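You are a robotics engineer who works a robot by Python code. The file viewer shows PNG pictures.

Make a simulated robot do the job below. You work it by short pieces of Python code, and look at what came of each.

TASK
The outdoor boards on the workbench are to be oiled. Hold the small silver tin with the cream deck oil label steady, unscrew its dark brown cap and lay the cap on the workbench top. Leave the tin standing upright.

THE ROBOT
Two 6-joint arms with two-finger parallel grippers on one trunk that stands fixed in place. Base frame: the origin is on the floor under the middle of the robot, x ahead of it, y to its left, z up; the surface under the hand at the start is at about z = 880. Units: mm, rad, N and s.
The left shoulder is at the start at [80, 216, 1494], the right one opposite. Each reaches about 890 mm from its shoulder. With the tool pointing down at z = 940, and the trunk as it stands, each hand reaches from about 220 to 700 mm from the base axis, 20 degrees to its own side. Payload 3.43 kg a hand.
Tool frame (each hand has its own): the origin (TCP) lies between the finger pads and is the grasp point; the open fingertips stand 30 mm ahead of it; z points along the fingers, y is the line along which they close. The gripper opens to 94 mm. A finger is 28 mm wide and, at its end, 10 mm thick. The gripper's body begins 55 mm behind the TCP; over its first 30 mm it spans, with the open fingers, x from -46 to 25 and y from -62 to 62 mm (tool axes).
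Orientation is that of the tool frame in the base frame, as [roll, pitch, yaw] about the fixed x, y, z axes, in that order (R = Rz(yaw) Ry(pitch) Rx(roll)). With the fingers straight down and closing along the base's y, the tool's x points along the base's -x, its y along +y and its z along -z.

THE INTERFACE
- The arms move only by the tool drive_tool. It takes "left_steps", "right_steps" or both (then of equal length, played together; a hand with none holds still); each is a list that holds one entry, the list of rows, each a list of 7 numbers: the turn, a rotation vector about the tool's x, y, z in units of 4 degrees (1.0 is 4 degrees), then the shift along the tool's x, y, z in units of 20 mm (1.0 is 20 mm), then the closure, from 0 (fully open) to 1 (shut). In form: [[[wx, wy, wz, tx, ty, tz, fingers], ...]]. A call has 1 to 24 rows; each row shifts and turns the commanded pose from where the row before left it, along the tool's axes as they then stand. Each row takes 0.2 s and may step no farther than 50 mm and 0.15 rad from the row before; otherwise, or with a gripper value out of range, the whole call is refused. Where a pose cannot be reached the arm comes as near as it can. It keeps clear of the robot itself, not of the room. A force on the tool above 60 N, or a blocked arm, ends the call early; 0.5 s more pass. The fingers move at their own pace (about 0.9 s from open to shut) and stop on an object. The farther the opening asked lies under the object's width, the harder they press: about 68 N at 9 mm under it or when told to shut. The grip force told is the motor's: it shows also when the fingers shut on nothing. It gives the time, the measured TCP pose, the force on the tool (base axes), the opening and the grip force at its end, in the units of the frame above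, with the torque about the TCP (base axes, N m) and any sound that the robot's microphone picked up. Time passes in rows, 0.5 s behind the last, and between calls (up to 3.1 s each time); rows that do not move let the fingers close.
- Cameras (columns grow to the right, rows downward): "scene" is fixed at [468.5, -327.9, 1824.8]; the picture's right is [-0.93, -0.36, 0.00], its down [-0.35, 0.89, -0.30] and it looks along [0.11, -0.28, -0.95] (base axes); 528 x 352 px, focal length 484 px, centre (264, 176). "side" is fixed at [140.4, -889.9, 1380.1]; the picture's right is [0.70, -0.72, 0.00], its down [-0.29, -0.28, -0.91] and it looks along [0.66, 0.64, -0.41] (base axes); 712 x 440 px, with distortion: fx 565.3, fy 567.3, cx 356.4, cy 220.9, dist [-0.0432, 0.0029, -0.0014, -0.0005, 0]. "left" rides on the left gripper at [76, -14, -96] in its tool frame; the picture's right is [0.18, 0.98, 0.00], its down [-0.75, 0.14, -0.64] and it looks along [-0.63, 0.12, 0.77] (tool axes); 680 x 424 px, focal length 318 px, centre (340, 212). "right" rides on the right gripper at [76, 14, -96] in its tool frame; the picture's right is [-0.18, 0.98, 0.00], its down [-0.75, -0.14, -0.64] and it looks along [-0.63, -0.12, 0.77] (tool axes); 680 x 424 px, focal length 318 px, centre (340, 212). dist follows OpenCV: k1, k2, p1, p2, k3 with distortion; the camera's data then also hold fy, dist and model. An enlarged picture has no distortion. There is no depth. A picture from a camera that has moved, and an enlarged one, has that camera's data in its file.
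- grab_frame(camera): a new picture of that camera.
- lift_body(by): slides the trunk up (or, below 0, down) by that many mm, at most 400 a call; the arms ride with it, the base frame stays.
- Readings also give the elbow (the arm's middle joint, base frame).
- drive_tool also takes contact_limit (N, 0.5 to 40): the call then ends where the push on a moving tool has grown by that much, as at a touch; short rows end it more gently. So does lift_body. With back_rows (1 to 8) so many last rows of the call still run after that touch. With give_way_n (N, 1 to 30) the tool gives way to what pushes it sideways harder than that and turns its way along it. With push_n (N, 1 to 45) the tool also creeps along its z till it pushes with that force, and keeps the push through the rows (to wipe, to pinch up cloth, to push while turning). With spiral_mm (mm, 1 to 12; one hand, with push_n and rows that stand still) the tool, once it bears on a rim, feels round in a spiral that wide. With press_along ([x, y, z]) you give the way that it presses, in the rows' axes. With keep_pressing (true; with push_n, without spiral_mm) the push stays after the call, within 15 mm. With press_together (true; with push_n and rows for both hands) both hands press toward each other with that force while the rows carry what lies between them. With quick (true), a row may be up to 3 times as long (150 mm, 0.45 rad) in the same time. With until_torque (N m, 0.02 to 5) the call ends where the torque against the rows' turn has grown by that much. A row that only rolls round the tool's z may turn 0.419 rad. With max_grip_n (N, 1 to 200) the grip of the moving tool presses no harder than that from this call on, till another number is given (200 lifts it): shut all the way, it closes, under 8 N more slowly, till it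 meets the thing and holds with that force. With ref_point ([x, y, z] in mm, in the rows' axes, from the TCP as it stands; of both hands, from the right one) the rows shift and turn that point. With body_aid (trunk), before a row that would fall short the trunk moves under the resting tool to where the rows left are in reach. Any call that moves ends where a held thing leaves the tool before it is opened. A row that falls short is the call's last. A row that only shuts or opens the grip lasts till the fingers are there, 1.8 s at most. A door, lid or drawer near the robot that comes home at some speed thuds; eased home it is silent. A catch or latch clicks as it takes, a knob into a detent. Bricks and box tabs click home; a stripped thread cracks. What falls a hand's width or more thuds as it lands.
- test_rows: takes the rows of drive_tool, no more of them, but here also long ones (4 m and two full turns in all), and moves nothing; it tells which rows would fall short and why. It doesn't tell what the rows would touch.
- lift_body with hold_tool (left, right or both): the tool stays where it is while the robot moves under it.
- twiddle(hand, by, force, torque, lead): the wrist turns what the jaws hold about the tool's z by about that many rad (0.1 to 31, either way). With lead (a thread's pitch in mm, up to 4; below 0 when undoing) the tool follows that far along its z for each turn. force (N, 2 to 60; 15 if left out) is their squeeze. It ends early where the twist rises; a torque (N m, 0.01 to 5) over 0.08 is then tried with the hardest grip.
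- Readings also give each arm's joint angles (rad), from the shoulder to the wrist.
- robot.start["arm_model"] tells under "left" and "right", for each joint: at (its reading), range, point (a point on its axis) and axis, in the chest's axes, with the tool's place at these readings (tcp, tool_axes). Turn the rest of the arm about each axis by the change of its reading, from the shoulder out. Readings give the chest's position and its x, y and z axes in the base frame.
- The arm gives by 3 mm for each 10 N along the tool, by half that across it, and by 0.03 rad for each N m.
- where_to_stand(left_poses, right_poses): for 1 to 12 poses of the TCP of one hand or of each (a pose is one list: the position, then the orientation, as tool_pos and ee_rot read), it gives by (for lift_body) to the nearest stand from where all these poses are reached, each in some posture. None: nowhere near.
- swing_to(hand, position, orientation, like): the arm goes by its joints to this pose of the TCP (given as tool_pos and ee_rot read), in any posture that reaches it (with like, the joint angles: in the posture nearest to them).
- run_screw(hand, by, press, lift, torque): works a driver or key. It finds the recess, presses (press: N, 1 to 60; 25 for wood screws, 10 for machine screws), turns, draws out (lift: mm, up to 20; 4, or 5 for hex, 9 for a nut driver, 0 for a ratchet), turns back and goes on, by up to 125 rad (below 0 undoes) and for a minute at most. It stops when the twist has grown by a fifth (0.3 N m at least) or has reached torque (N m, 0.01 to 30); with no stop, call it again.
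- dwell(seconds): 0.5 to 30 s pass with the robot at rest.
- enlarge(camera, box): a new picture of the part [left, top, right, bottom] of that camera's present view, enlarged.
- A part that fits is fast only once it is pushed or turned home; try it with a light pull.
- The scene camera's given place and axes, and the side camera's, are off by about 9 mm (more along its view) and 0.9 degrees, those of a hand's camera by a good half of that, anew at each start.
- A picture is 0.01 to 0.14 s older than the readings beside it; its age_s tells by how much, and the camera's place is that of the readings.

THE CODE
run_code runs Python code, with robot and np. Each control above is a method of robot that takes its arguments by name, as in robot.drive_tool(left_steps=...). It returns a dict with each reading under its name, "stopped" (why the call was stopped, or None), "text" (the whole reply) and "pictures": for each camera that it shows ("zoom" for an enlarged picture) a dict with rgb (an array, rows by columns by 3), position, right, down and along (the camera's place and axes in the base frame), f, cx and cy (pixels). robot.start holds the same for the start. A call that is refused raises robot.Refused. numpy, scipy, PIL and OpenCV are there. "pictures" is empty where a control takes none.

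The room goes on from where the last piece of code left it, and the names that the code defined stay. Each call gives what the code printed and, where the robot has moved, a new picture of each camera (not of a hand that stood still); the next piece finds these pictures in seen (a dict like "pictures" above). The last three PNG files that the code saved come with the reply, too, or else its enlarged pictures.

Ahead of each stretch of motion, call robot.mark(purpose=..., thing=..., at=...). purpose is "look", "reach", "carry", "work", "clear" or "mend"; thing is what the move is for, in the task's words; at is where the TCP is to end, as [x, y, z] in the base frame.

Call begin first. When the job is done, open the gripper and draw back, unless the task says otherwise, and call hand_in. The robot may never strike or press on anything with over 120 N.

Request:
begin()

```text
The code runs in /workdir/runs/start0.
t: 0.0
left_tool_pos: [626.0, -122.2, 1241.6]
left_ee_rot: [3.141, 0.0, -3.141]
left_wrist_force: [-0.6, -0.3, -0.6]
left_moment: [0.02, 0.03, -0.01]
left_width: 93.8
left_grasp_force: 0.1
left_joint angles: [-0.553, 1.068, 0.0, 0.922, 0.0, -1.99, 0.553]
left_elbow: [365.8, 38.4, 1351.0]
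right_tool_pos: [682.2, -215.2, 1162.8]
right_ee_rot: [-3.141, 0.001, -3.141]
right_wrist_force: [-1.4, -0.5, -0.5]
right_moment: [-0.04, -0.02, -0.04]
right_width: 94.0
right_grasp_force: 0.2
right_joint angles: [-0.002, 0.84, 0.0, 1.131, 0.0, -1.97, 0.0]
right_elbow: [376.1, -216.1, 1278.0]
trunk travel left (down, up): [-825.0, 15.0]
chest position: [1.0, -0.6, 1493.6]
chest axes: [[1.0, -0.0001, -0.0003], [0.0001, 1.0, 0.0001], [0.0003, -0.0001, 1.0]]
at 0 s; pictures: scene, right, left, side
```

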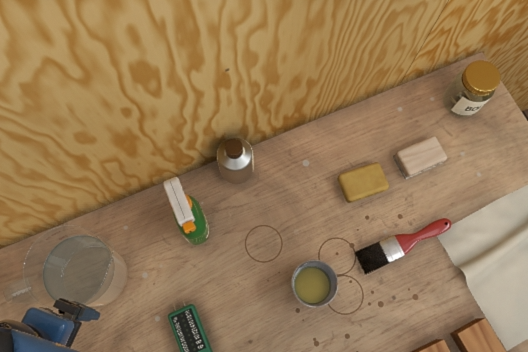

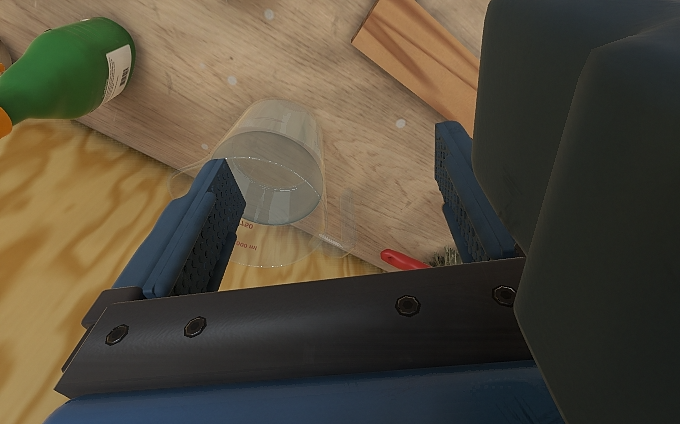

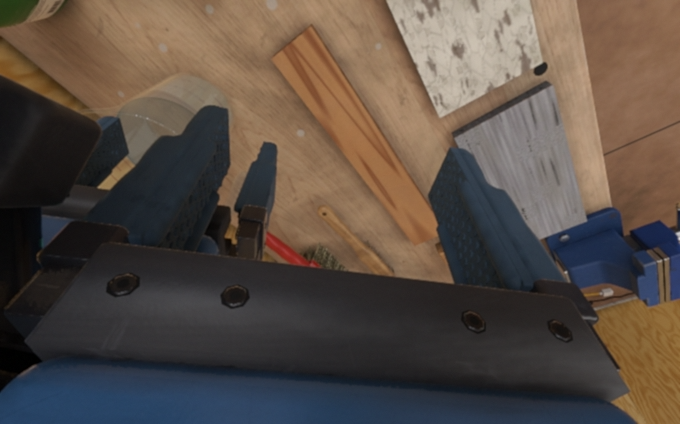

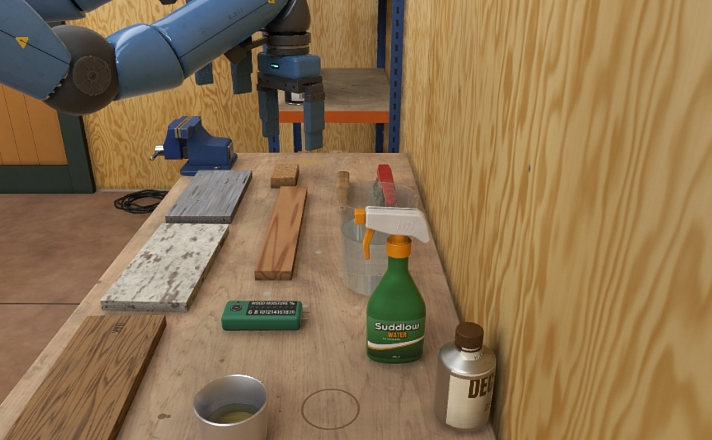

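```python
import json
print(robot.start.keys())
print(json.dumps(robot.start["arm_model"],default=lambda x:np.array(x).tolist()))
for k,v in robot.start['pictures'].items():
    print(k,{a:b for a,b in v.items() if a!='rgb'})
z1=robot.enlarge(camera='scene',box=[190,120,280,200])
z2=robot.enlarge(camera='side',box=[400,305,535,440])
for z in (z1,z2):
    print({a:(b if a!='rgb' else b.shape) for a,b in z['pictures']['zoom'].items()})
```

```text
dict_keys(['stopped', 'text', 't', 'left_tool_pos', 'left_ee_rot', 'left_wrist_force', 'left_moment', 'left_width', 'left_grasp_force', 'left_joint angles', 'left_elbow', 'right_tool_pos', 'right_ee_rot', 'right_wrist_force', 'right_moment', 'right_width', 'right_grasp_force', 'right_joint angles', 'right_elbow', 'trunk travel left (down, up)', 'chest position', 'chest axes', 'pictures', 'arm_model'])
{"left": {"at": [-0.55327, 1.06884, 0.0, 0.92153, -0.00017, -1.9902, 0.55292], "range": [[-1.8675, 1.8675], [-1.15192, 2.16421], [0.0, 0.0], [0.03491, 2.56563], [-2.86234, 2.86234], [-2.00713, 2.00713], [-3.00197, 3.00197]], "point": [[79.5, 215.8, 102.1], [79.5, 215.8, 0.2], [160.6, 165.7, -52.1], [365.0, 39.4, -141.6], [456.8, -17.3, -134.0], [624.6, -120.9, -46.0], [624.6, -120.9, -116.0]], "axis": [[-0.0003, 0.0001, 1.0], [-0.5255, -0.8508, -0.0001], [0.0, 0.0, 0.0], [-0.5255, -0.8508, -0.0001], [-0.7769, 0.4799, -0.4076], [-0.5254, -0.8509, -0.0003], [-0.0005, 0.0, 1.0]], "slides": [false, false, false, false, false, false, false], "tcp": [624.7, -120.9, -251.0], "tool_axes": [[-1.0, 0.0002, -0.0005], [0.0002, 1.0, 0.0], [0.0005, 0.0, -1.0]]}, "right": {"at": [-0.0014, 0.83968, 0.0, 1.13167, -0.00017, -1.97117, 0.00087], "range": [[-1.8675, 1.8675], [-1.15192, 2.16421], [0.0, 0.0], [0.03491, 2.56563], [-2.86234, 2.86234], [-2.00713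, 2.00713], [-3.00197, 3.00197]], "point": [[79.5, -215.5, 102.1], [79.5, -215.5, 0.3], [160.5, -215.4, -72.3], [374.1, -215.1, -214.1], [482.1, -215.0, -208.5], [680.9, -214.7, -124.3], [680.9, -214.7, -194.3]], "axis": [[0.0003, -0.0001, -1.0], [0.0013, -1.0, 0.0001], [0.0, 0.0, 0.0], [0.0013, -1.0, 0.0001], [0.9207, 0.0012, 0.3902], [0.0013, -1.0, 0.0002], [0.0004, -0.0002, -1.0]], "slides": [false, false, false, false, false, false, false], "tcp": [681.0, -214.8, -329.3], "tool_axes": [[-1.0, -0.0004, -0.0004], [-0.0004, 1.0, -0.0002], [0.0004, -0.0002, -1.0]]}}
scene {'position': array([ 468.5, -327.9, 1824.8]), 'right': array([-0.9315, -0.3638,  0.    ]), 'down': array([-0.3465,  0.8872, -0.3046]), 'along': array([ 0.1108, -0.2837, -0.9525]), 'f': 483.6, 'cx': 264.0, 'cy': 176.0, 'age_s': 0.097}
right {'position': array([ 607.7, -201.6, 1259.2]), 'right': array([0.1839, 0.983 , 0.0011]), 'down': array([ 0.7545, -0.1419,  0.6408]), 'along': array([ 0.6301, -0.117 , -0.7677]), 'f': 317.6, 'cx': 340.0, 'cy': 212.0, 'age_s': 0.088}
left {'position': array([ 548.9, -134. , 1335.5]), 'right': array([-0.1829,  0.9832,  0.0024]), 'down': array([0.7549, 0.1388, 0.6411]), 'along': array([ 0.6299,  0.1191, -0.7675]), 'f': 317.6, 'cx': 340.0, 'cy': 212.0, 'age_s': 0.071}
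side {'position': array([ 140.4, -889.9, 1380.1]), 'right': array([ 0.6965, -0.7176,  0.    ]), 'down': array([-0.2919, -0.2833, -0.9136]), 'along': array([ 0.6555,  0.6363, -0.4067]), 'f': 565.3, 'cx': 356.4, 'cy': 220.9, 'fy': 567.3, 'dist': array([-0.0432,  0.0029, -0.0014, -0.0005,  0.    ]), 'model': 'radial', 'age_s': 0.097}
{'position': array([ 468.5, -327.9, 1824.8]), 'right': array([-0.9315, -0.3638,  0.    ]), 'down': array([-0.3465,  0.8872, -0.3046]), 'along': array([ 0.1108, -0.2837, -0.9525]), 'f': 2127.6, 'cx': 391.6, 'cy': 246.4, 'age_s': 0.097, 'rgb': (352, 528, 3)}
{'position': array([ 140.4, -889.9, 1380.1]), 'right': array([ 0.6965, -0.7176,  0.    ]), 'down': array([-0.2919, -0.2833, -0.9136]), 'along': array([ 0.6555,  0.6363, -0.4067]), 'f': 1822.6, 'cx': -6.1, 'cy': -270.9, 'age_s': 0.097, 'rgb': (443, 712, 3)}
at 0 s; pictures: 002_zoom.png, 003_zoom.png
```

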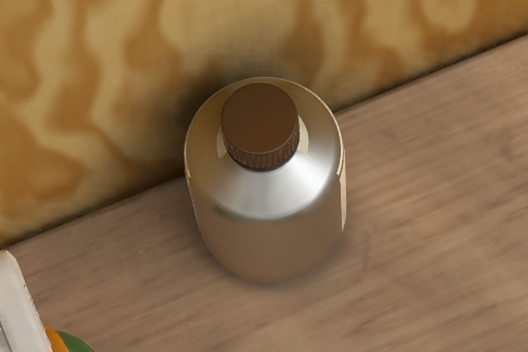

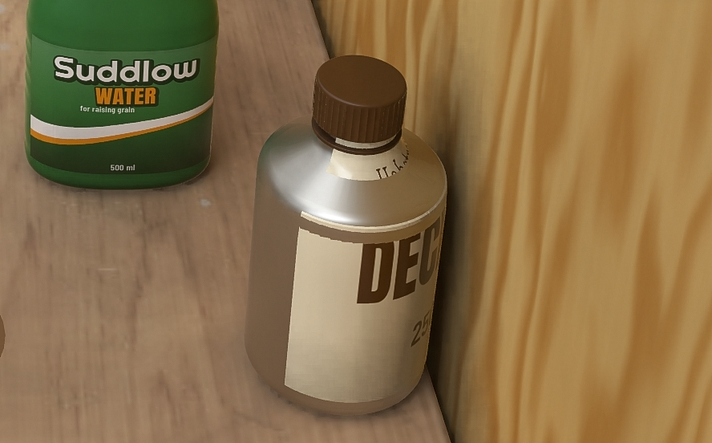

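```python
import cv2
from scipy.spatial.transform import Rotation as Rot
from PIL import Image
np.set_printoptions(precision=3,suppress=True)
def ray(c,u,v):
    if 'dist' in c and c.get('dist') is not None:
        K=np.array([[c['f'],0,c['cx']],[0,c.get('fy',c['f']),c['cy']],[0,0,1]])
        x,y=cv2.undistortPoints(np.array([[[u,v]]],float),K,np.array(c['dist'])).ravel()
    else:
        x=(u-c['cx'])/c['f'];y=(v-c['cy'])/c.get('fy',c['f'])
    d=np.array(c['along'])+x*np.array(c['right'])+y*np.array(c['down'])
    return np.array(c['position'],float),d/np.linalg.norm(d)
def onz(c,u,v,z):
    p,d=ray(c,u,v);return p+d*(z-p[2])/d[2]
def tri(*obs):
    A=np.zeros((3,3));b=np.zeros(3);rs=[]
    for c,u,v in obs:
        p,d=ray(c,u,v);M=np.eye(3)-np.outer(d,d);A+=M;b+=M@p;rs.append((p,M))
    X=np.linalg.solve(A,b)
    return X,[round(float(np.linalg.norm(M@(X-p))),1) for p,M in rs]
def proj(c,P):
    P=np.atleast_2d(P)-np.array(c['position'])
    x=P@np.array(c['right']);y=P@np.array(c['down']);z=P@np.array(c['along'])
    x=x/z;y=y/z
    if c.get('dist') is not None:
        k1,k2,p1,p2,k3=c['dist'];r2=x*x+y*y;g=1+k1*r2+k2*r2*r2+k3*r2**3
        x,y=x*g+2*p1*x*y+p2*(r2+2*x*x),y*g+p1*(r2+2*y*y)+2*p2*x*y
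    return np.c_[x*c['f']+c['cx'],y*c.get('fy',c['f'])+c['cy']]
S=robot.start['pictures'];sc=S['scene'];sd=S['side']
Z1=z1['pictures']['zoom'];Z2=z2['pictures']['zoom']
print('cap top',tri((Z1,259.5,117.5),(Z2,361,79)))
print('ring',tri((sc,264,243.5),(sd,330.5,409)))
print('cup rim',tri((sc,315,283),(sd,231,396)))
print('meter corner',tri((sc,191,304),(sd,299,321)))
for p in [(0,248),(130,196),(215,161),(255,144),(400,86),(485,52)]:
    print('wall base',onz(sc,*p,880))
for p in [(408,153),(440,260),(470,340),(499,440)]:
    print('wall base side',onz(sd,*p,880))
for p in [(180,180),(100,290),(0,415)]:
    print('front edge side',onz(sd,*p,880))
for k,v in S.items(): Image.fromarray(v['rgb']).resize((v['rgb'].shape[1]*2,v['rgb'].shape[0]*2),Image.LANCZOS).save(f'{k}0.png') if k in('scene','side') else None
```

```text
cap top (array([ 633.184, -603.477,  996.485]), [4.7, 4.7])
ring (array([ 524.119, -478.474,  867.792]), [5.4, 5.4])
cup rim (array([ 408.433, -435.327,  934.555]), [4.7, 4.7])
meter corner (array([ 608.89 , -319.296,  886.168]), [5.6, 5.6])
wall base [1006.041 -283.408  880.   ]
wall base [ 815.621 -471.029  880.   ]
wall base [ 684.83  -602.766  880.   ]
wall base [ 621.582 -668.02   880.   ]
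wall base [ 377.085 -909.159  880.   ]
wall base [  224.261 -1059.884   880.   ]
wall base side [1408.874  127.232  880.   ]
wall base side [ 926.543 -346.532  880.   ]
wall base side [ 753.171 -529.809  880.   ]
wall base side [ 611.362 -665.537  880.   ]
front edge side [813.292 404.04  880.   ]
front edge side [429.935   5.538 880.   ]
front edge side [ 211.854 -202.502  880.   ]
at 0 s; pictures: scene0.png, side0.png
```

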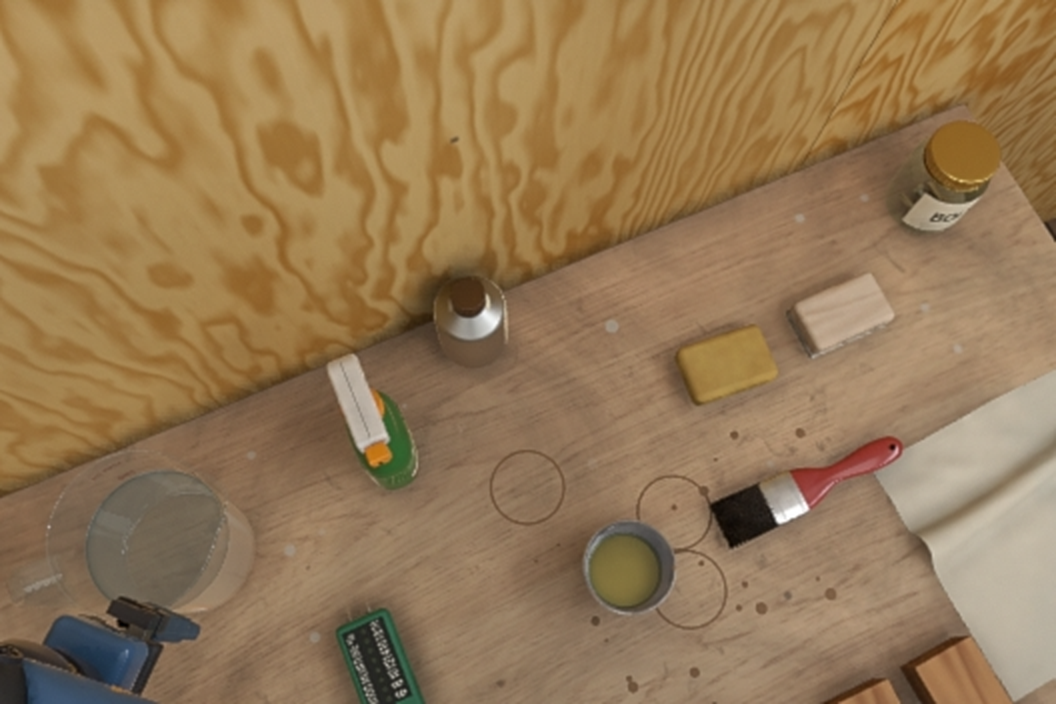

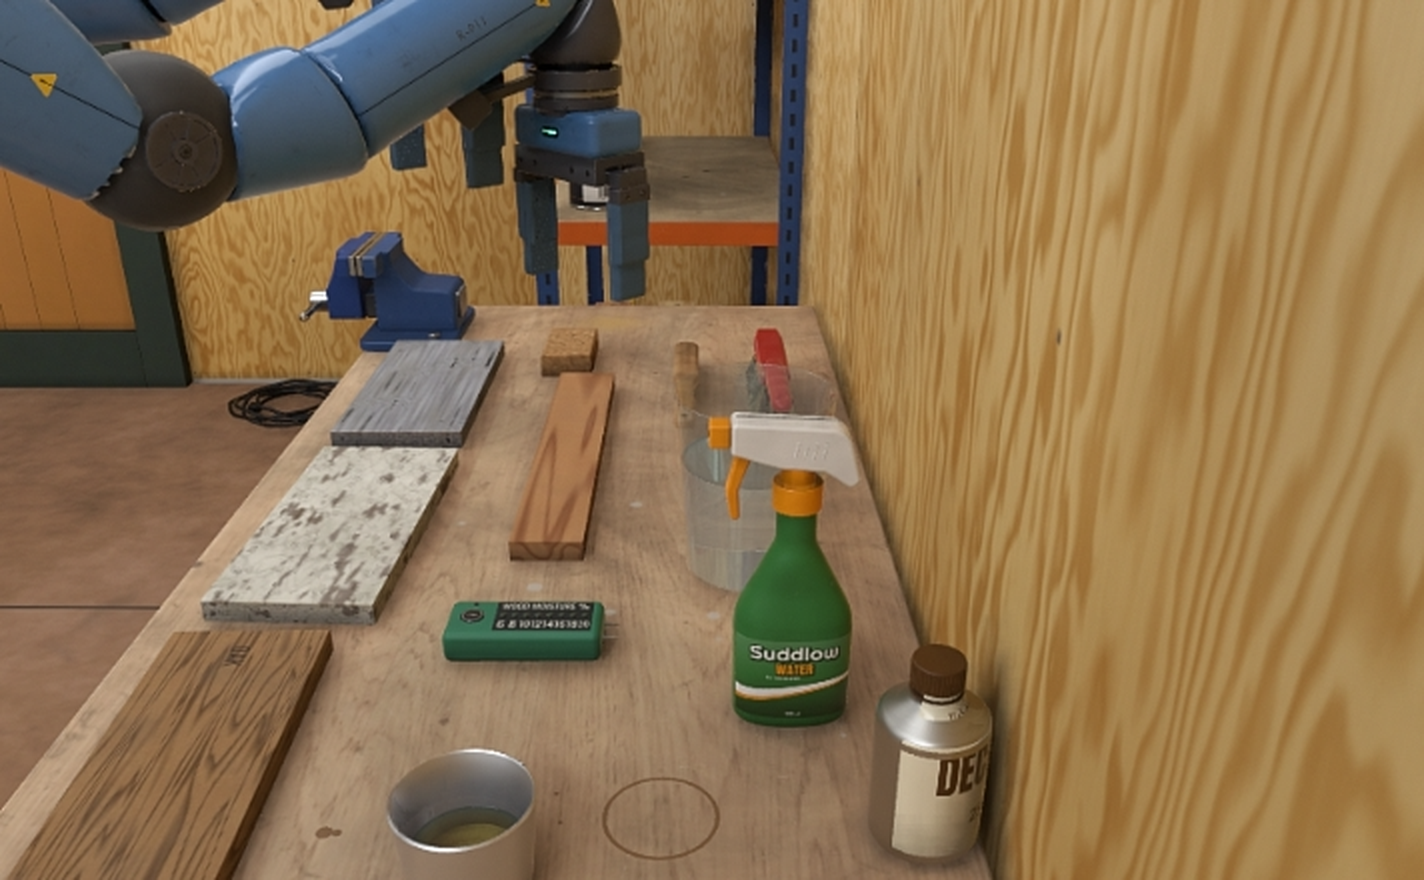

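```python
def ortho(c,z,x0=150,x1=950,y0=-800,y1=200):
    xs=np.arange(x1,x0,-1.);ys=np.arange(y1,y0,-1.)
    Y,X=np.meshgrid(ys,xs)
    P=np.c_[X.ravel(),Y.ravel(),np.full(X.size,z)]
    uv=proj(c,P).astype(np.float32)
    uv[((P-c['position'])@c['along'])<50]=-10
    im=cv2.remap(c['rgb'],uv[:,0].reshape(X.shape),uv[:,1].reshape(X.shape),cv2.INTER_LINEAR)
    im=np.ascontiguousarray(im)
    for x in range(200,x1,100):
        cv2.line(im,(0,x1-x),(im.shape[1],x1-x),(0,255,255),1);cv2.putText(im,str(x),(2,x1-x-2),0,.4,(255,255,255))
    for y in range(y0+100,y1,100):
        cv2.line(im,(y1-y,0),(y1-y,im.shape[0]),(0,255,255),1);cv2.putText(im,str(y),(y1-y+2,10),0,.4,(255,255,255))
    return im
Image.fromarray(ortho(sc,872)).save('o1.png');Image.fromarray(ortho(sd,872)).save('o2.png')
z3=robot.enlarge(camera='side',box=[170,0,370,160]);Image.fromarray(z3['pictures']['zoom']['rgb']).resize((1424,886),Image.LANCZOS).save('g.png')
```

```text
at 0 s; pictures: o1.png, o2.png, g.png
```

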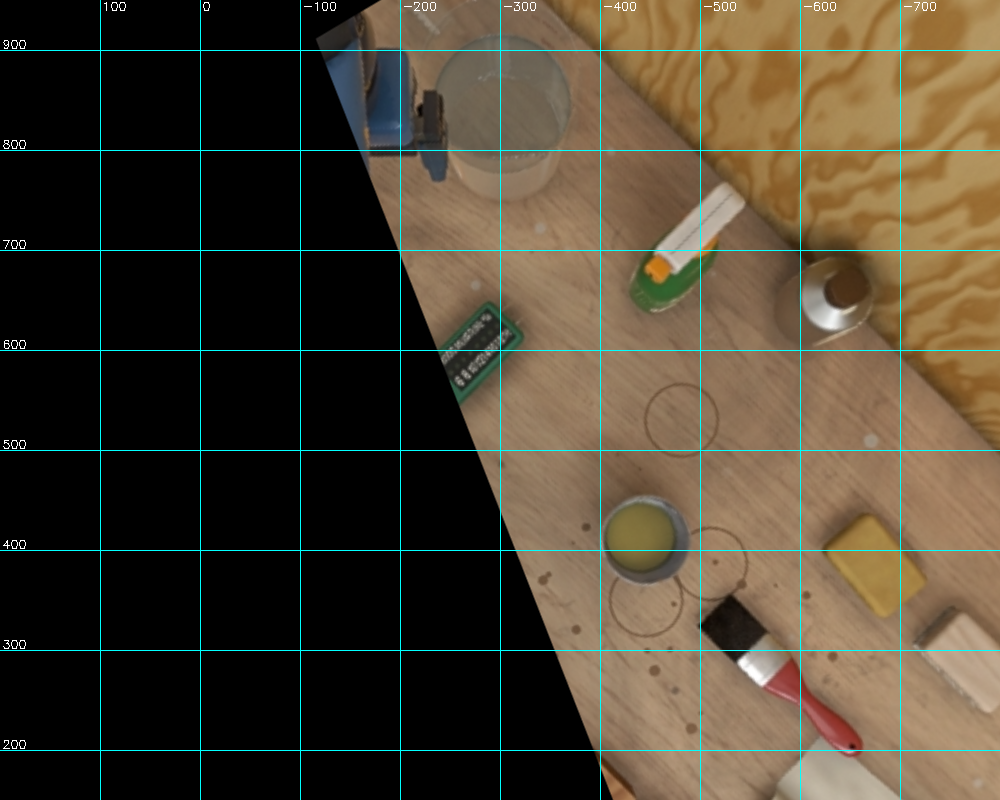

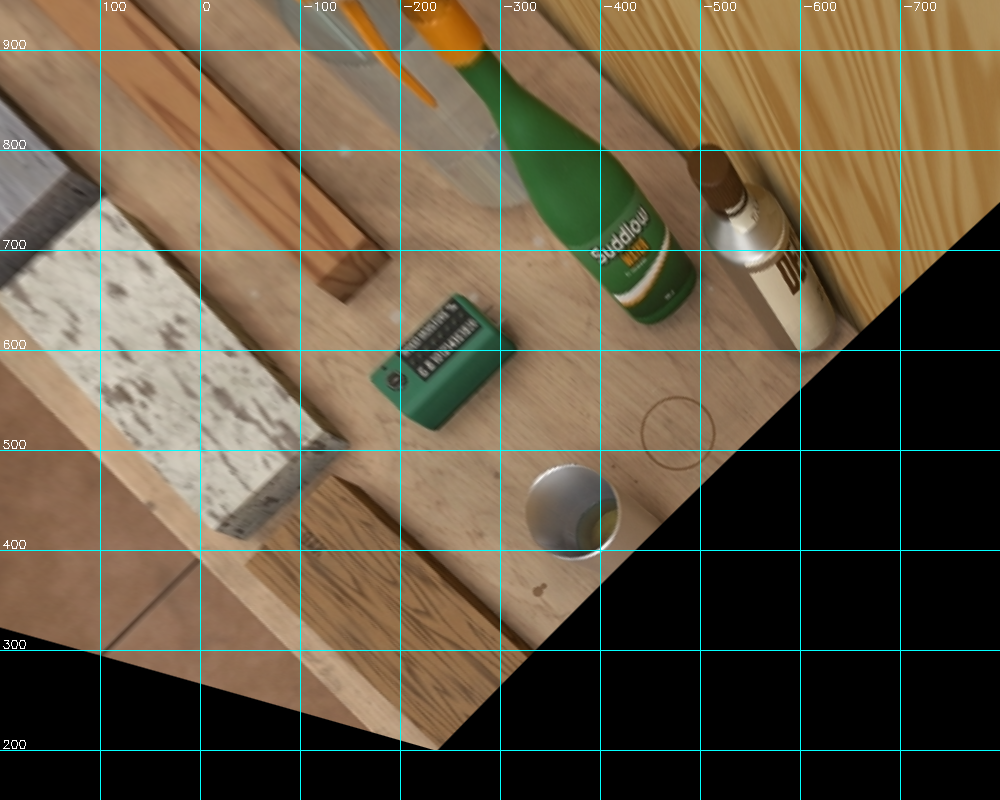

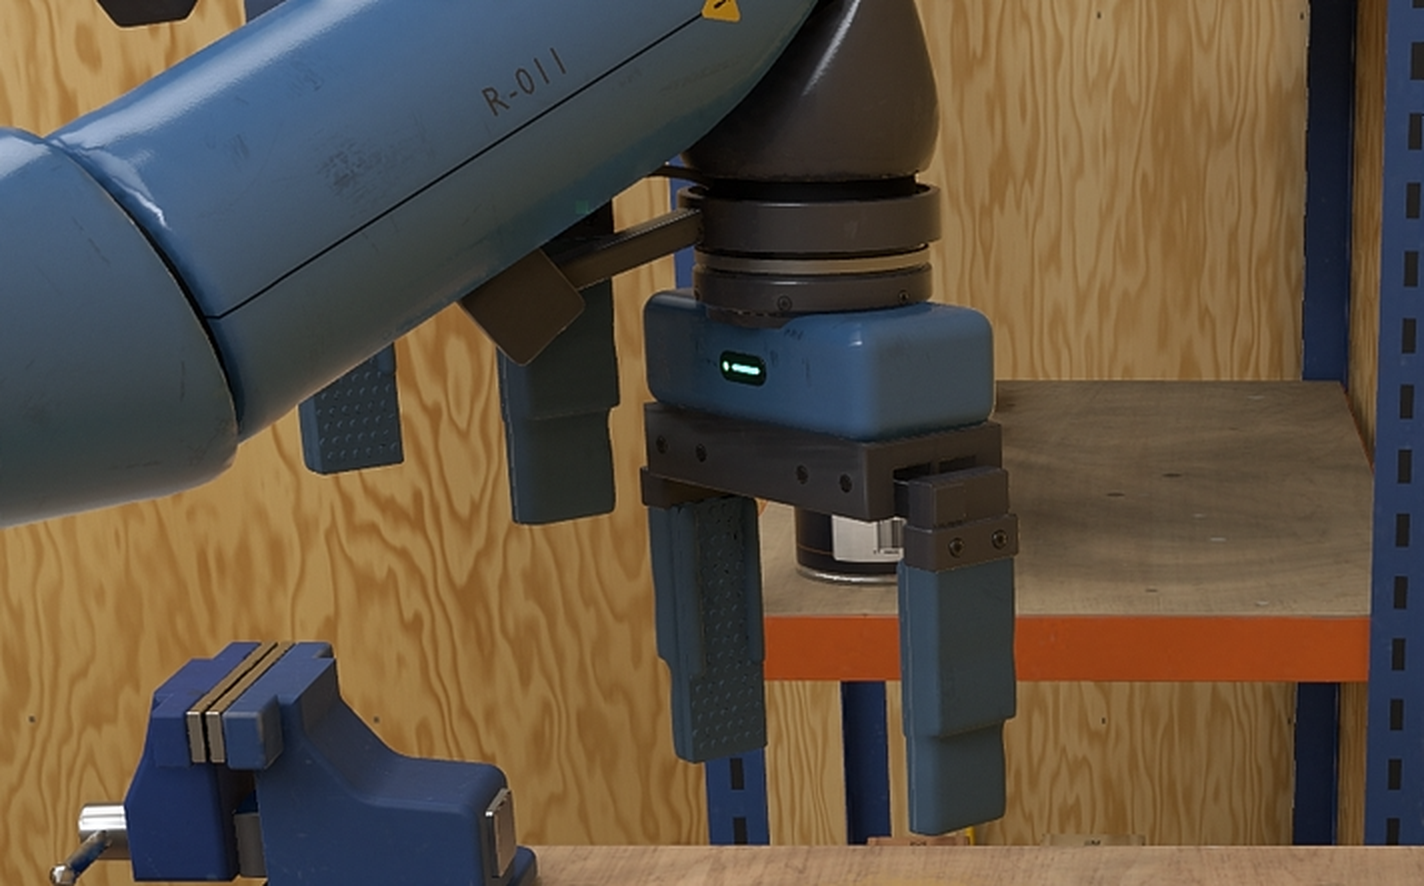

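```python
rc=S['right'];lc=S['left']
for n,c,pts in [('scene',sc,[(144.5,275),(157,318.5),(125,227.5)]),('side',sd,[(356.5,307.5),(267,293.5),(318,252)]),('right',rc,[(231,80),(268,15),(400,124),(205,147)]),('left',lc,[(163,48),(271,4),(210,10),(300,133),(378,46)])]:
    for p in pts: print(n,p,onz(c,*p,875))
def zoom(cam,box):
    return robot.enlarge(camera=cam,box=box)['pictures']['zoom']
Za=zoom('side',[210,230,380,336]);Zb=zoom('scene',[100,215,300,350]);Zc=zoom('right',[170,0,440,168])
for n,z in zip('abc',(Za,Zb,Zc)):
    im=z['rgb'];Image.fromarray(im).resize((im.shape[1]*2,im.shape[0]*2),Image.LANCZOS).save(n+'.png')
```

```text
scene (144.5, 275) [ 721.234 -339.3    875.   ]
scene (157, 318.5) [ 664.246 -274.844  875.   ]
scene (125, 227.5) [ 797.951 -409.533  875.   ]
side (356.5, 307.5) [ 705.222 -341.859  875.   ]
side (267, 293.5) [ 629.876 -201.862  875.   ]
side (318, 252) [ 795.149 -149.609  875.   ]
right (231, 80) [ 701.819 -348.456  875.   ]
right (268, 15) [ 647.395 -284.619  875.   ]
right (400, 124) [ 792.996 -157.684  875.   ]
right (205, 147) [ 777.524 -417.683  875.   ]
left (163, 48) [ 692.098 -343.556  875.   ]
left (271, 4) [ 616.835 -205.875  875.   ]
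left (210, 10) [ 636.845 -279.492  875.   ]
left (300, 133) [ 779.908 -153.494  875.   ]
left (378, 46) [638.073 -65.407 875.   ]
at 0 s; pictures: a.png, b.png, c.png
```

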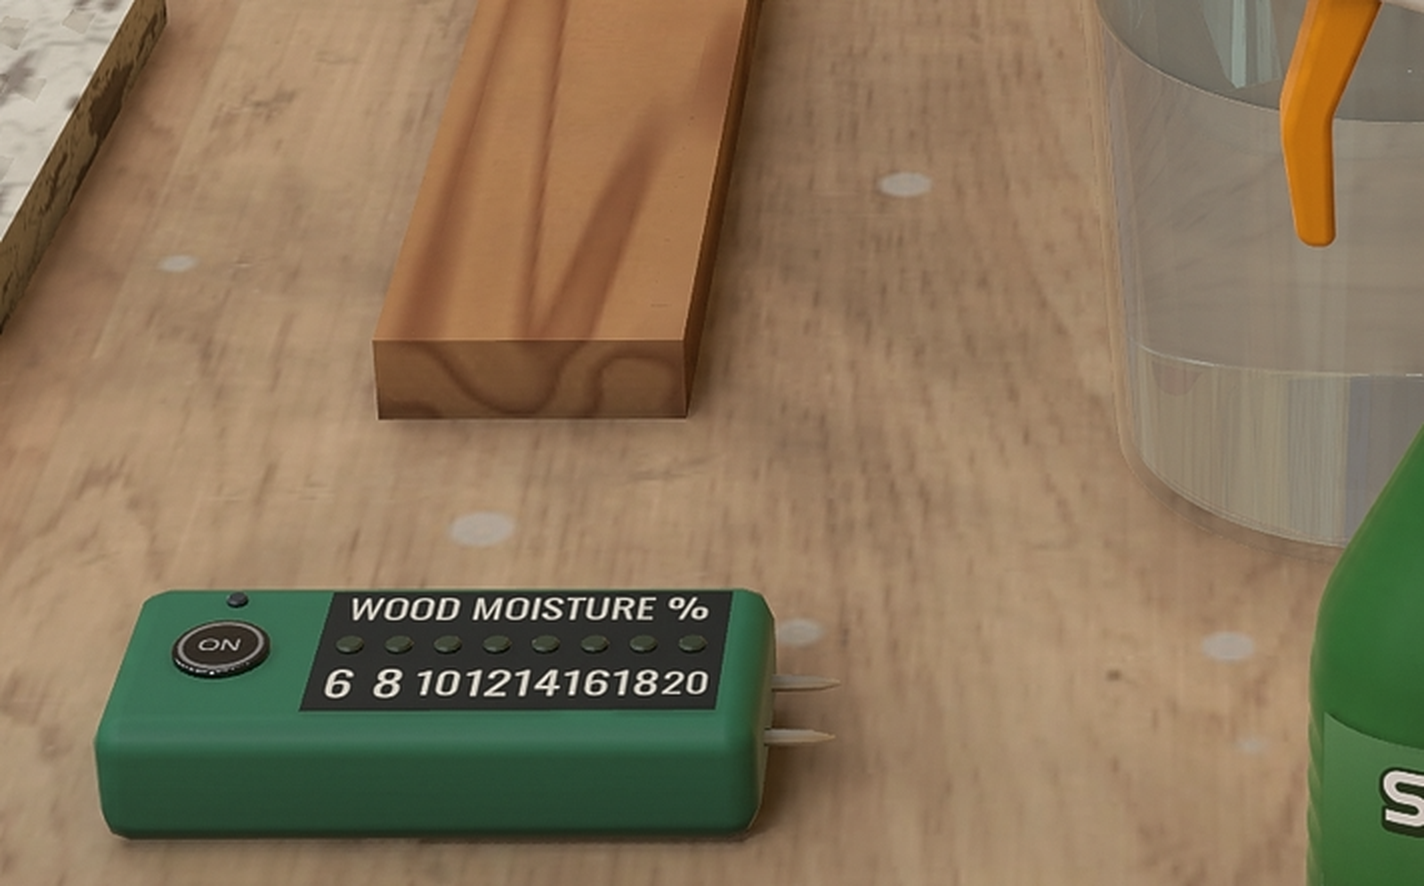

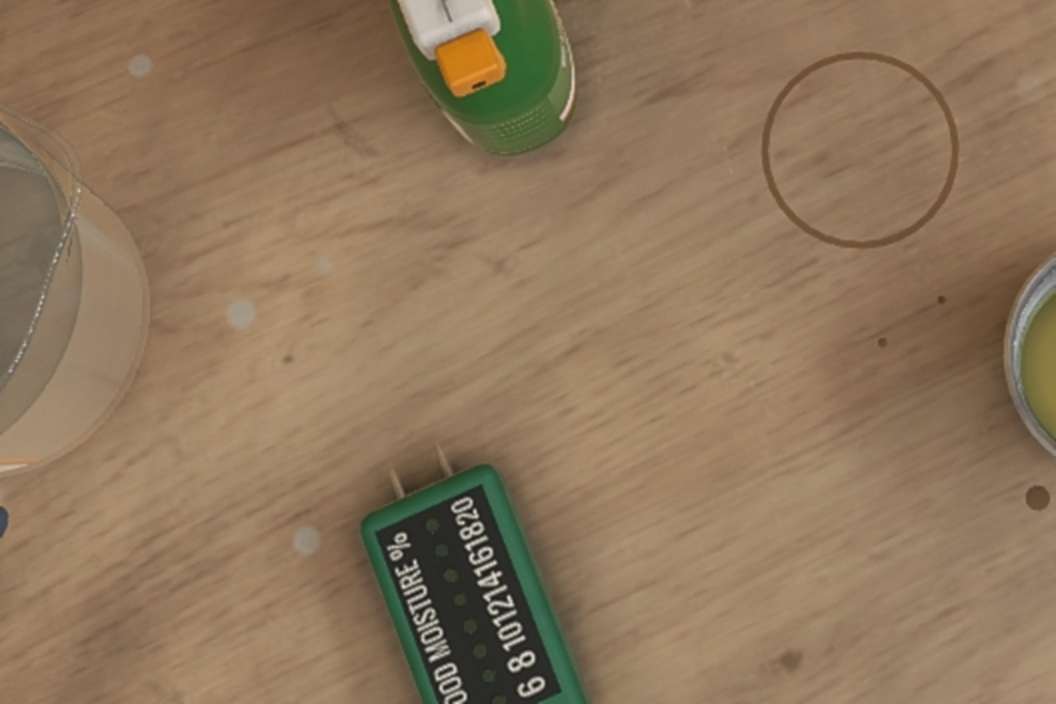

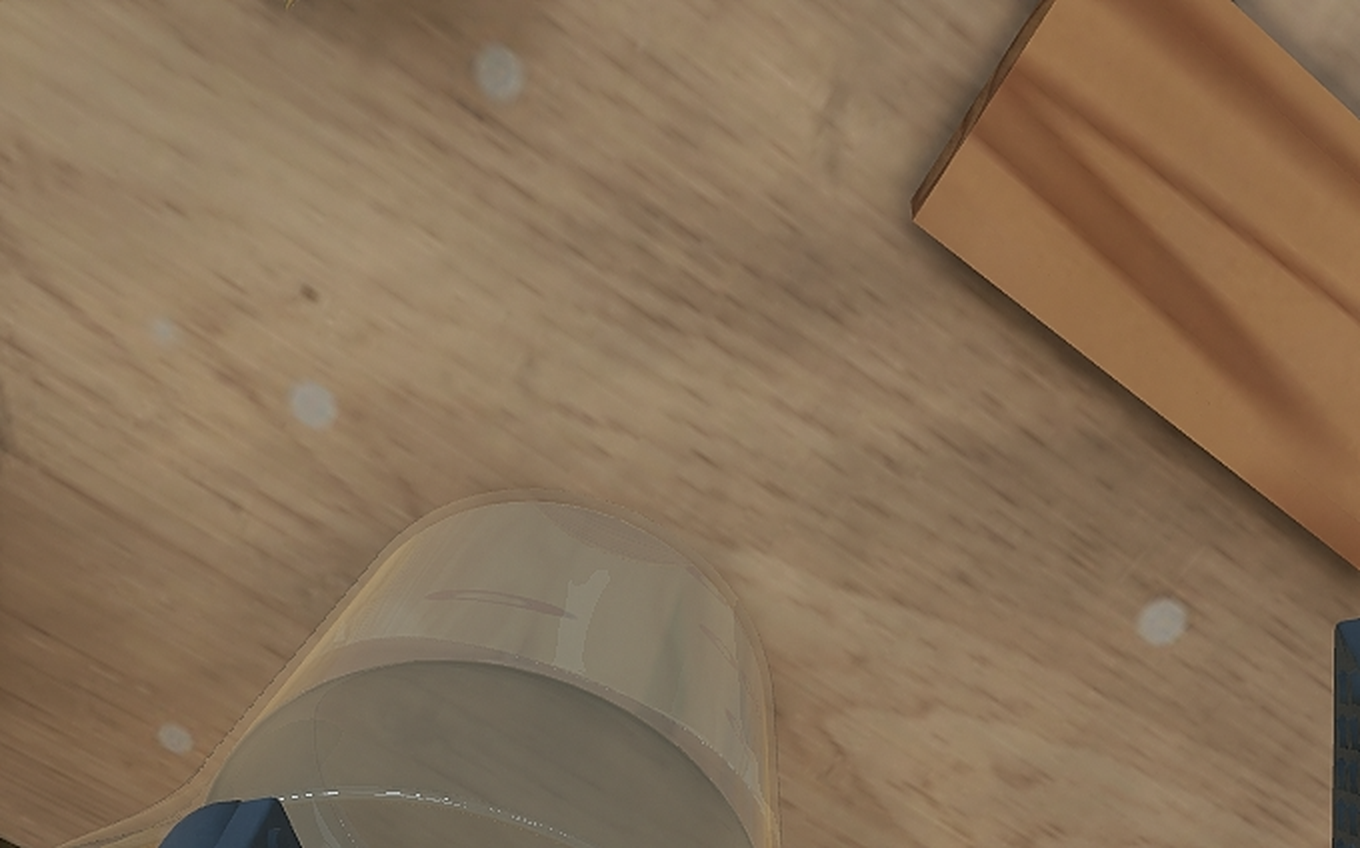

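```python
def save(z,n,s=2):
    im=z['rgb'];Image.fromarray(im).resize((im.shape[1]*s,im.shape[0]*s),Image.LANCZOS).save(n+'.png')
Zr=zoom('right',[160,90,500,302]);Zl=zoom('left',[160,80,500,292]);Zs=zoom('scene',[10,285,110,352])
save(Zr,'a');save(Zl,'b');save(Zs,'c')
def pose(r,h):
    return np.array(r[h+'_tool_pos'],float),Rot.from_euler('xyz',r[h+'_ee_rot']).as_matrix()
for h,z in (('right',Zr),('left',Zl),('right',Zs),('right',z3['pictures']['zoom']),('left',z3['pictures']['zoom'])):
    p,R=pose(robot.start,h)
    print(h,2*proj(z,p+np.array([[12,-47,30],[-12,-47,30],[12,47,30],[-12,47,30],[0,-57,30]])@R.T))
print(robot.start['left_ee_rot'],robot.start['left_tool_pos'])
```

```text
right [[ 293.071  265.064]
 [ 369.177  431.429]
 [1143.351  117.969]
 [1138.15   311.763]
 [ 253.974  365.356]]
left [[ 269.264  189.333]
 [ 277.799  380.696]
 [1125.196  331.47 ]
 [1051.32   495.798]
 [ 179.624  275.423]]
right [[1047.811  381.084]
 [ 883.502  311.593]
 [ 707.173 1111.275]
 [ 537.421 1035.879]
 [1000.409  272.321]]
right [[892.312 827.747]
 [957.739 809.599]
 [681.305 762.679]
 [746.089 746.816]
 [949.563 825.918]]
left [[496.875 520.175]
 [570.342 507.578]
 [309.895 474.51 ]
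 [381.778 463.525]
 [555.503 518.965]]
[3.141, 0.0, -3.141] [626.0, -122.2, 1241.6]
at 0 s; pictures: a.png, b.png, c.png
```

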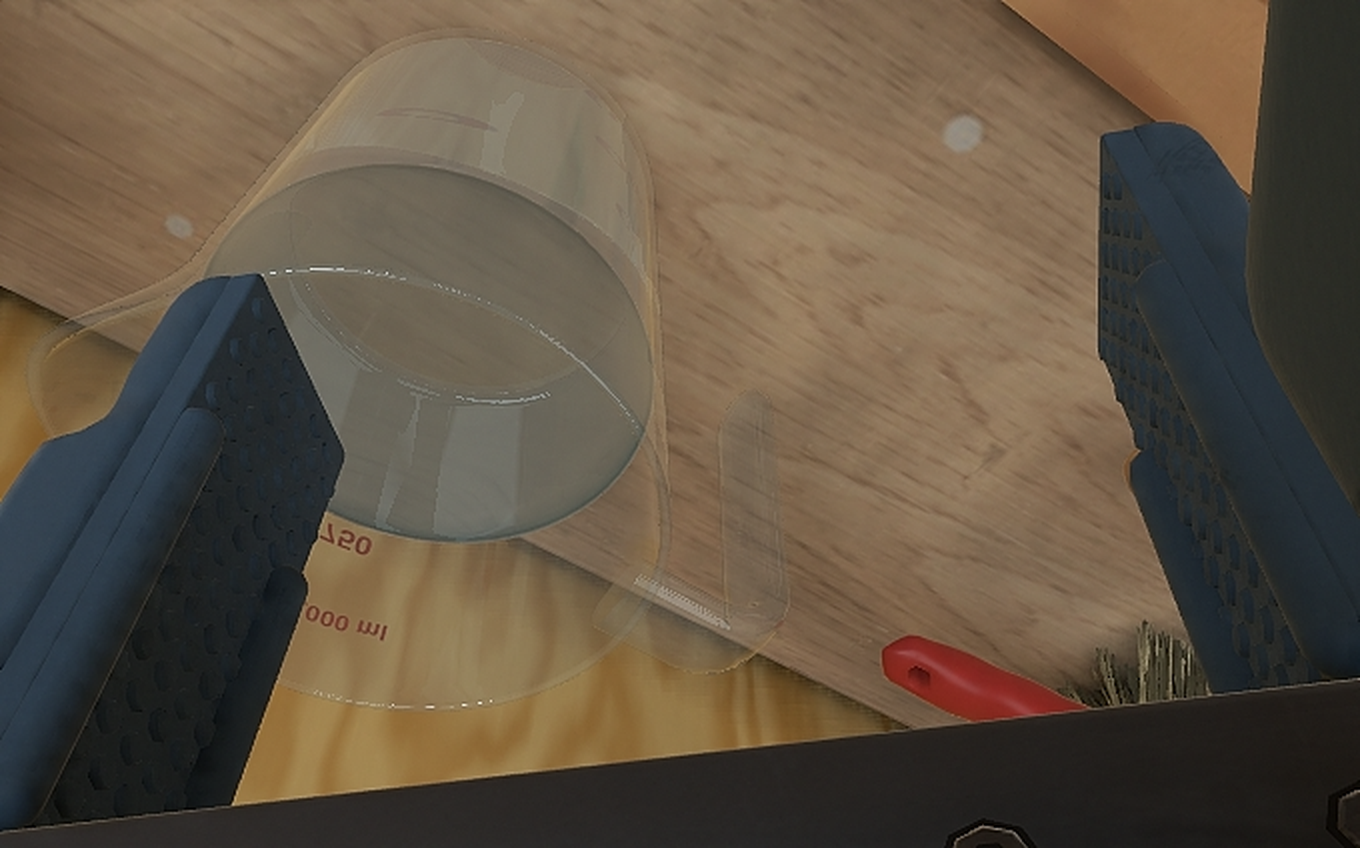

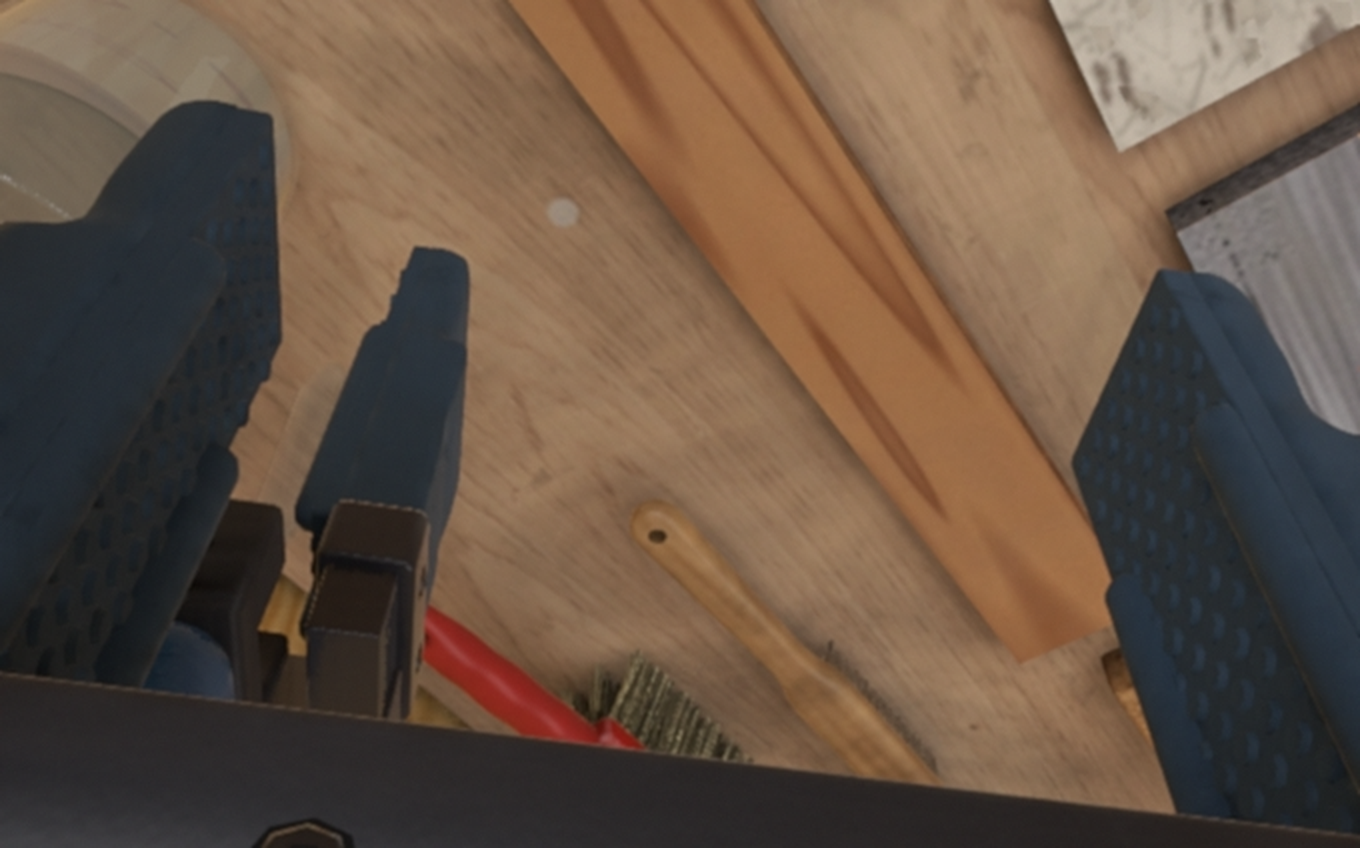

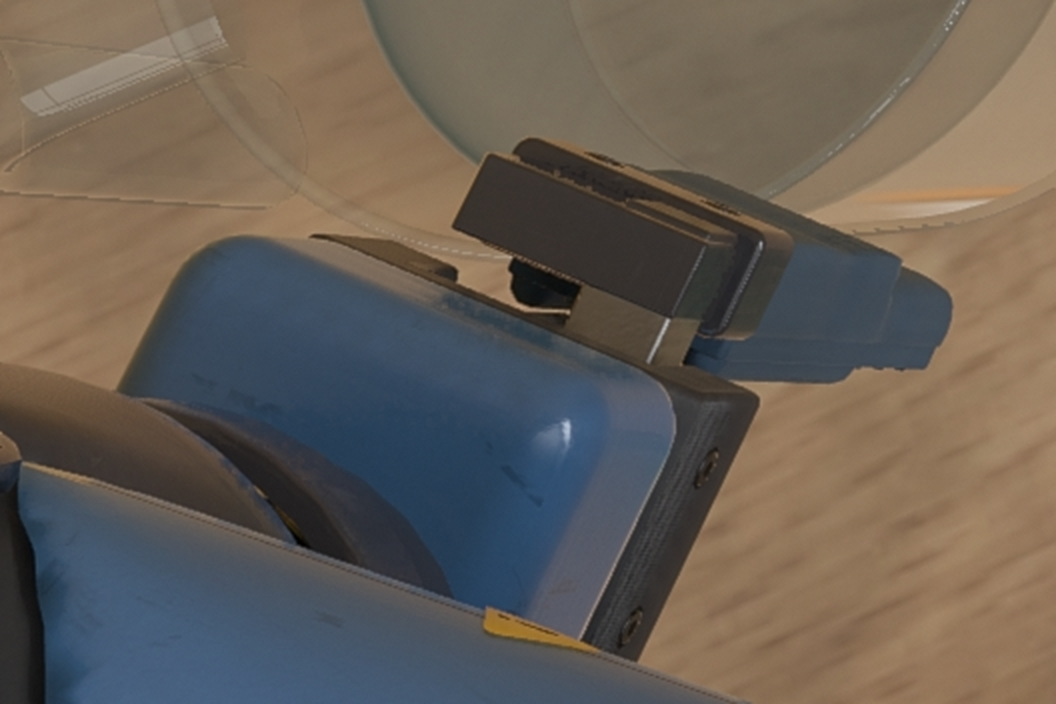

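```python
from scipy.optimize import least_squares
Z3=z3['pictures']['zoom']
CN=['scene','side','left','right']
def corr(c,d):
    M=np.c_[c['right'],c['down'],c['along']]
    M2=M@Rot.from_rotvec(d[3:]).as_matrix()
    o=dict(c);o['position']=np.array(c['position'])+M@d[:3];o['right'],o['down'],o['along']=M2.T
    return o
# obs: (point, camname, cam, u, v, sigma_px)
OBS=[]
def add(pt,cn,c,u,v,s=1,sig=1.): OBS.append((pt,cn,c,u/s,v/s,sig))
for pt,l in {
 'bA':[('side',Za,1228,647,2),('scene',Zb,241,314,2),('right',Zc,313,405,2),('left',lc,163.5,48.5,1)],
 'bB':[('side',Za,798,632,2),('scene',Zb,306,541,2),('right',Zc,499,73,2),('left',lc,210,10,1)],
 'bC':[('side',Za,904,184,2),('right',Zc,1162,622,2),('left',Zl,563,212,2)],
 'bD':[('scene',Zb,140,66,2),('right',Zc,175,738,2)],
 'bE':[('side',Za,482,529,2),('left',lc,271,4,1)],
 'bF':[('side',Za,177,263,2),('left',lc,378.5,46,1)],
 'bG':[('side',Za,1114,676,2),('scene',Zb,288,359,2),('right',Zc,309,293,2)],
 'bring':[('scene',Zb,860,150,2),('side',sd,330.7,409.2,1)],
 'cedar1':[('side',Za,684,340,2),('right',Zc,913,220,2),('left',lc,272.5,59,1)],
 'cedar2':[('side',Za,373,340,2),('left',lc,312,25,1)],
 'cedar3':[('side',sd,307,187,1),('left',Zl,1020,662,2)],
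 'white1':[('side',sd,229.5,224.5,1),('left',Zl,1120,152,2)],
 'meter1':[('side',Za,715,709,2),('scene',Zb,483,484,2)],
 'meter2':[('side',Za,733,591,2),('scene',Zb,375,532,2)],
 'cap':[('scene',Z1,259.5,117.5,1),('side',Z2,361,79,1)],
 }.items():
    for cn,c,u,v,s in l: add(pt,cn,c,u,v,s)
TIPS=[] # (camname, cam, tool pose, sx, y, u, v, sig)
pr0=pose(robot.start,'right');pl0=pose(robot.start,'left')
for cn,c,ps,l in [('right',Zr,pr0,[(1,-47,260,274),(-1,-47,344,456),(1,47,1101,135),(-1,47,1099,355)]),
  ('left',Zl,pl0,[(1,-47,271,114),(-1,-47,281,335),(1,47,1160,270),(-1,47,1073,462)]),
  ('scene',Zs,pr0,[(1,-47,928,369)]),('side',Z3,pr0,[(1,47,697,763),(-1,47,766,747)]),('side',Z3,pl0,[(1,47,322,474),(-1,47,403,463)]),('left',Zl,pr0,[(1,47,414,247)])]:
    for sx,y,u,v in l: TIPS.append((cn,c,ps,sx,y,u/2,v/2,2.5))
def BA(verbose=True):
    global D,PT,ZB
    names=sorted({o[0] for o in OBS})
    x0=[np.zeros(24),[878,13]]
    for n in names: x0.append(tri(*[(o[2],o[3],o[4]) for o in OBS if o[0]==n])[0])
    x0=np.concatenate(x0)
    def f(x):
        d={n:x[6*i:6*i+6]*[1,1,1,.001,.001,.001] for i,n in enumerate(CN)};zb,w=x[24:26]
        P={n:x[26+3*i:29+3*i] for i,n in enumerate(names)}
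        r=[]
        for pt,cn,c,u,v,sig in OBS: r+=list((proj(corr(c,d[cn]),P[pt])[0]-[u,v])/sig)
        for cn,c,(p,R),sx,y,u,v,sig in TIPS: r+=list((proj(corr(c,d[cn]),p+R@[sx*w,y,30])[0]-[u,v])/sig)
        for n in CN:
            k=1 if n in('scene','side') else .6
            r+=list(d[n]/(k*np.array([5,5,9,.009,.009,.009])))
        r+=[(P[n][2]-zb)/.2 for n in names if n[0]=='b']+[(zb-880)/8,(w-13)/1]
        return np.array(r)
    s=least_squares(f,x0,loss='soft_l1');x=s.x
    D={n:x[6*i:6*i+6]*[1,1,1,.001,.001,.001] for i,n in enumerate(CN)};ZB=x[24]
    PT={n:x[26+3*i:29+3*i] for i,n in enumerate(names)}
    if verbose:
        print(D,x[24:26]);r=s.fun
        print([(o[0],o[1],r[2*i:2*i+2].round(1).tolist()) for i,o in enumerate(OBS) if np.abs(r[2*i:2*i+2]).max()>1])
        print(r[2*len(OBS):2*len(OBS)+2*len(TIPS)].round(1))
BA();print(PT)
for h,c,ps in (('right',Zr,pr0),('left',Zl,pl0),('right',rc,pr0),('left',lc,pl0)): print(h,ps[1].T@(c['position']-ps[0]))
```

```text
{'scene': array([ 2.566,  3.147,  8.646, -0.002,  0.015, -0.003]), 'side': array([-3.655, -4.654, -0.153, -0.004, -0.001, -0.006]), 'left': array([-1.554,  4.723,  4.269, -0.003, -0.002, -0.001]), 'right': array([ 4.012, -1.988, -2.007,  0.003,  0.001, -0.01 ])} [878.42   13.304]
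[('bE', 'left', [1.0, -0.4]), ('cedar1', 'left', [-1.2, 0.2])]
[ 0.   0.2  0.1 -0.1  0.   0.7 -0.1 -1.5  0.2  0.   0.1  0.9 -0.  -0.4
 -0.2 -0.2  0.1  0.2 -0.5  0.1 -0.  -0.2  0.4 -0.3  0.1 -0.5 -0.4 -0.4]
{'bA': array([ 699.566, -343.052,  878.39 ]), 'bB': array([ 643.993, -279.722,  878.427]), 'bC': array([ 786.485, -153.171,  878.442]), 'bD': array([ 774.017, -412.299,  878.416]), 'bE': array([ 623.826, -205.348,  878.441]), 'bF': array([645.18 , -65.881, 878.435]), 'bG': array([ 676.727, -334.595,  878.4  ]), 'bring': array([ 510.961, -481.547,  878.412]), 'cap': array([ 617.633, -603.935, 1005.829]), 'cedar1': array([ 681.704, -200.51 ,  897.408]), 'cedar2': array([ 635.175, -154.826,  897.848]), 'cedar3': array([976.954,  95.467, 895.328]), 'meter1': array([ 589.711, -320.583,  905.409]), 'meter2': array([ 617.893, -292.319,  905.145]), 'white1': array([717.205,  42.73 , 896.308])}
right [ 74.395  13.587 -96.483]
left [ 77.107 -11.699 -93.907]
right [ 74.395  13.587 -96.483]
left [ 77.107 -11.699 -93.907]
at 0 s; pictures: none, as the robot has not moved
```

```python
C=lambda c,n:corr(c,D[n])
U=np.array([1,1,0])/2**.5;N=np.array([1,-1,0])/2**.5;EZ=np.array([0,0,1.])
un=lambda p:np.array([p@U,p@N,p[2]])
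def circ(ctr,r,ax=EZ):
    a=np.linspace(0,2*np.pi,73);e1=np.cross(ax,[1,0.1,0]);e1/=np.linalg.norm(e1);e2=np.cross(ax,e1)
    return np.array(ctr)+r*(np.outer(np.cos(a),e1)+np.outer(np.sin(a),e2))
def overlay(c,cn,curves,name,s=2):
    im=np.array(Image.fromarray(c['rgb']).resize((c['rgb'].shape[1]*s,c['rgb'].shape[0]*s),Image.LANCZOS))
    for cu in curves:
        uv=proj(C(c,cn),cu)*s
        for q in uv: cv2.circle(im,(int(round(q[0])),int(round(q[1]))),1,(0,255,255),-1)
    Image.fromarray(im).save(name+'.png')
T0=PT['cap'].copy()
prof=[(0,15),(-18,15.5),(-41,33),(-124,33)]
cur=[circ(T0+[0,0,dz],r) for dz,r in prof]
overlay(Z1,'scene',cur,'a');overlay(Z2,'side',cur,'b')
print('tin',un(T0))
for p in [(0,247),(184,177),(343,111),(528,35)]: print('wall',un(onz(C(Z1,'scene'),*p,ZB)))
for p in [(313,0),(430,385),(452,442)]: print('wall',un(onz(C(Z2,'side'),*p,ZB)))
cup=tri((C(sc,'scene'),315,283),(C(sd,'side'),231,399));print('cup',cup,un(cup[0]),np.linalg.norm(onz(C(sc,'scene'),292,283,cup[0][2])-cup[0]))
noz=tri((C(sc,'scene'),189,230),(C(sd,'side'),355,210));print('nozzle',noz,un(noz[0]))
for p in [(368,355),(395,363),(422,355)]: print('spray base',un(onz(C(sd,'side'),*p,ZB)))
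for p in [(224,330),(299,330),(166,325),(120,440)]: print('meter/board',onz(C(sd,'side'),*p,ZB),un(onz(C(sd,'side'),*p,ZB)))
```

```text
tin [   9.686  863.779 1005.829]
wall [130.175 899.861 878.42 ]
wall [ 39.653 897.858 878.42 ]
wall [-41.426 898.64  878.42 ]
wall [-137.916  899.201  878.42 ]
wall [259.465 899.467 878.42 ]
wall [ -5.959 897.953 878.42 ]
wall [-33.941 899.491 878.42 ]
cup (array([ 397.339, -439.291,  939.575]), [0.3, 0.3]) [-29.664 591.587 939.575] 41.16645484114071
nozzle (array([ 611.738, -423.788, 1101.829]), [0.3, 0.3]) [ 132.901  732.227 1101.829]
spray base [129.106 752.025 878.42 ]
spray base [110.846 789.421 878.42 ]
spray base [128.461 829.509 878.42 ]
meter/board [ 512.162 -242.618  878.42 ] [190.597 533.71  878.42 ]
meter/board [ 593.281 -323.655  878.42 ] [190.655 648.371 878.42 ]
meter/board [ 455.671 -167.97   878.42 ] [203.436 440.981 878.42 ]
meter/board [ 298.999 -344.204  878.42 ] [-31.964 454.813 878.42 ]
at 0 s; pictures: a.png, b.png
```

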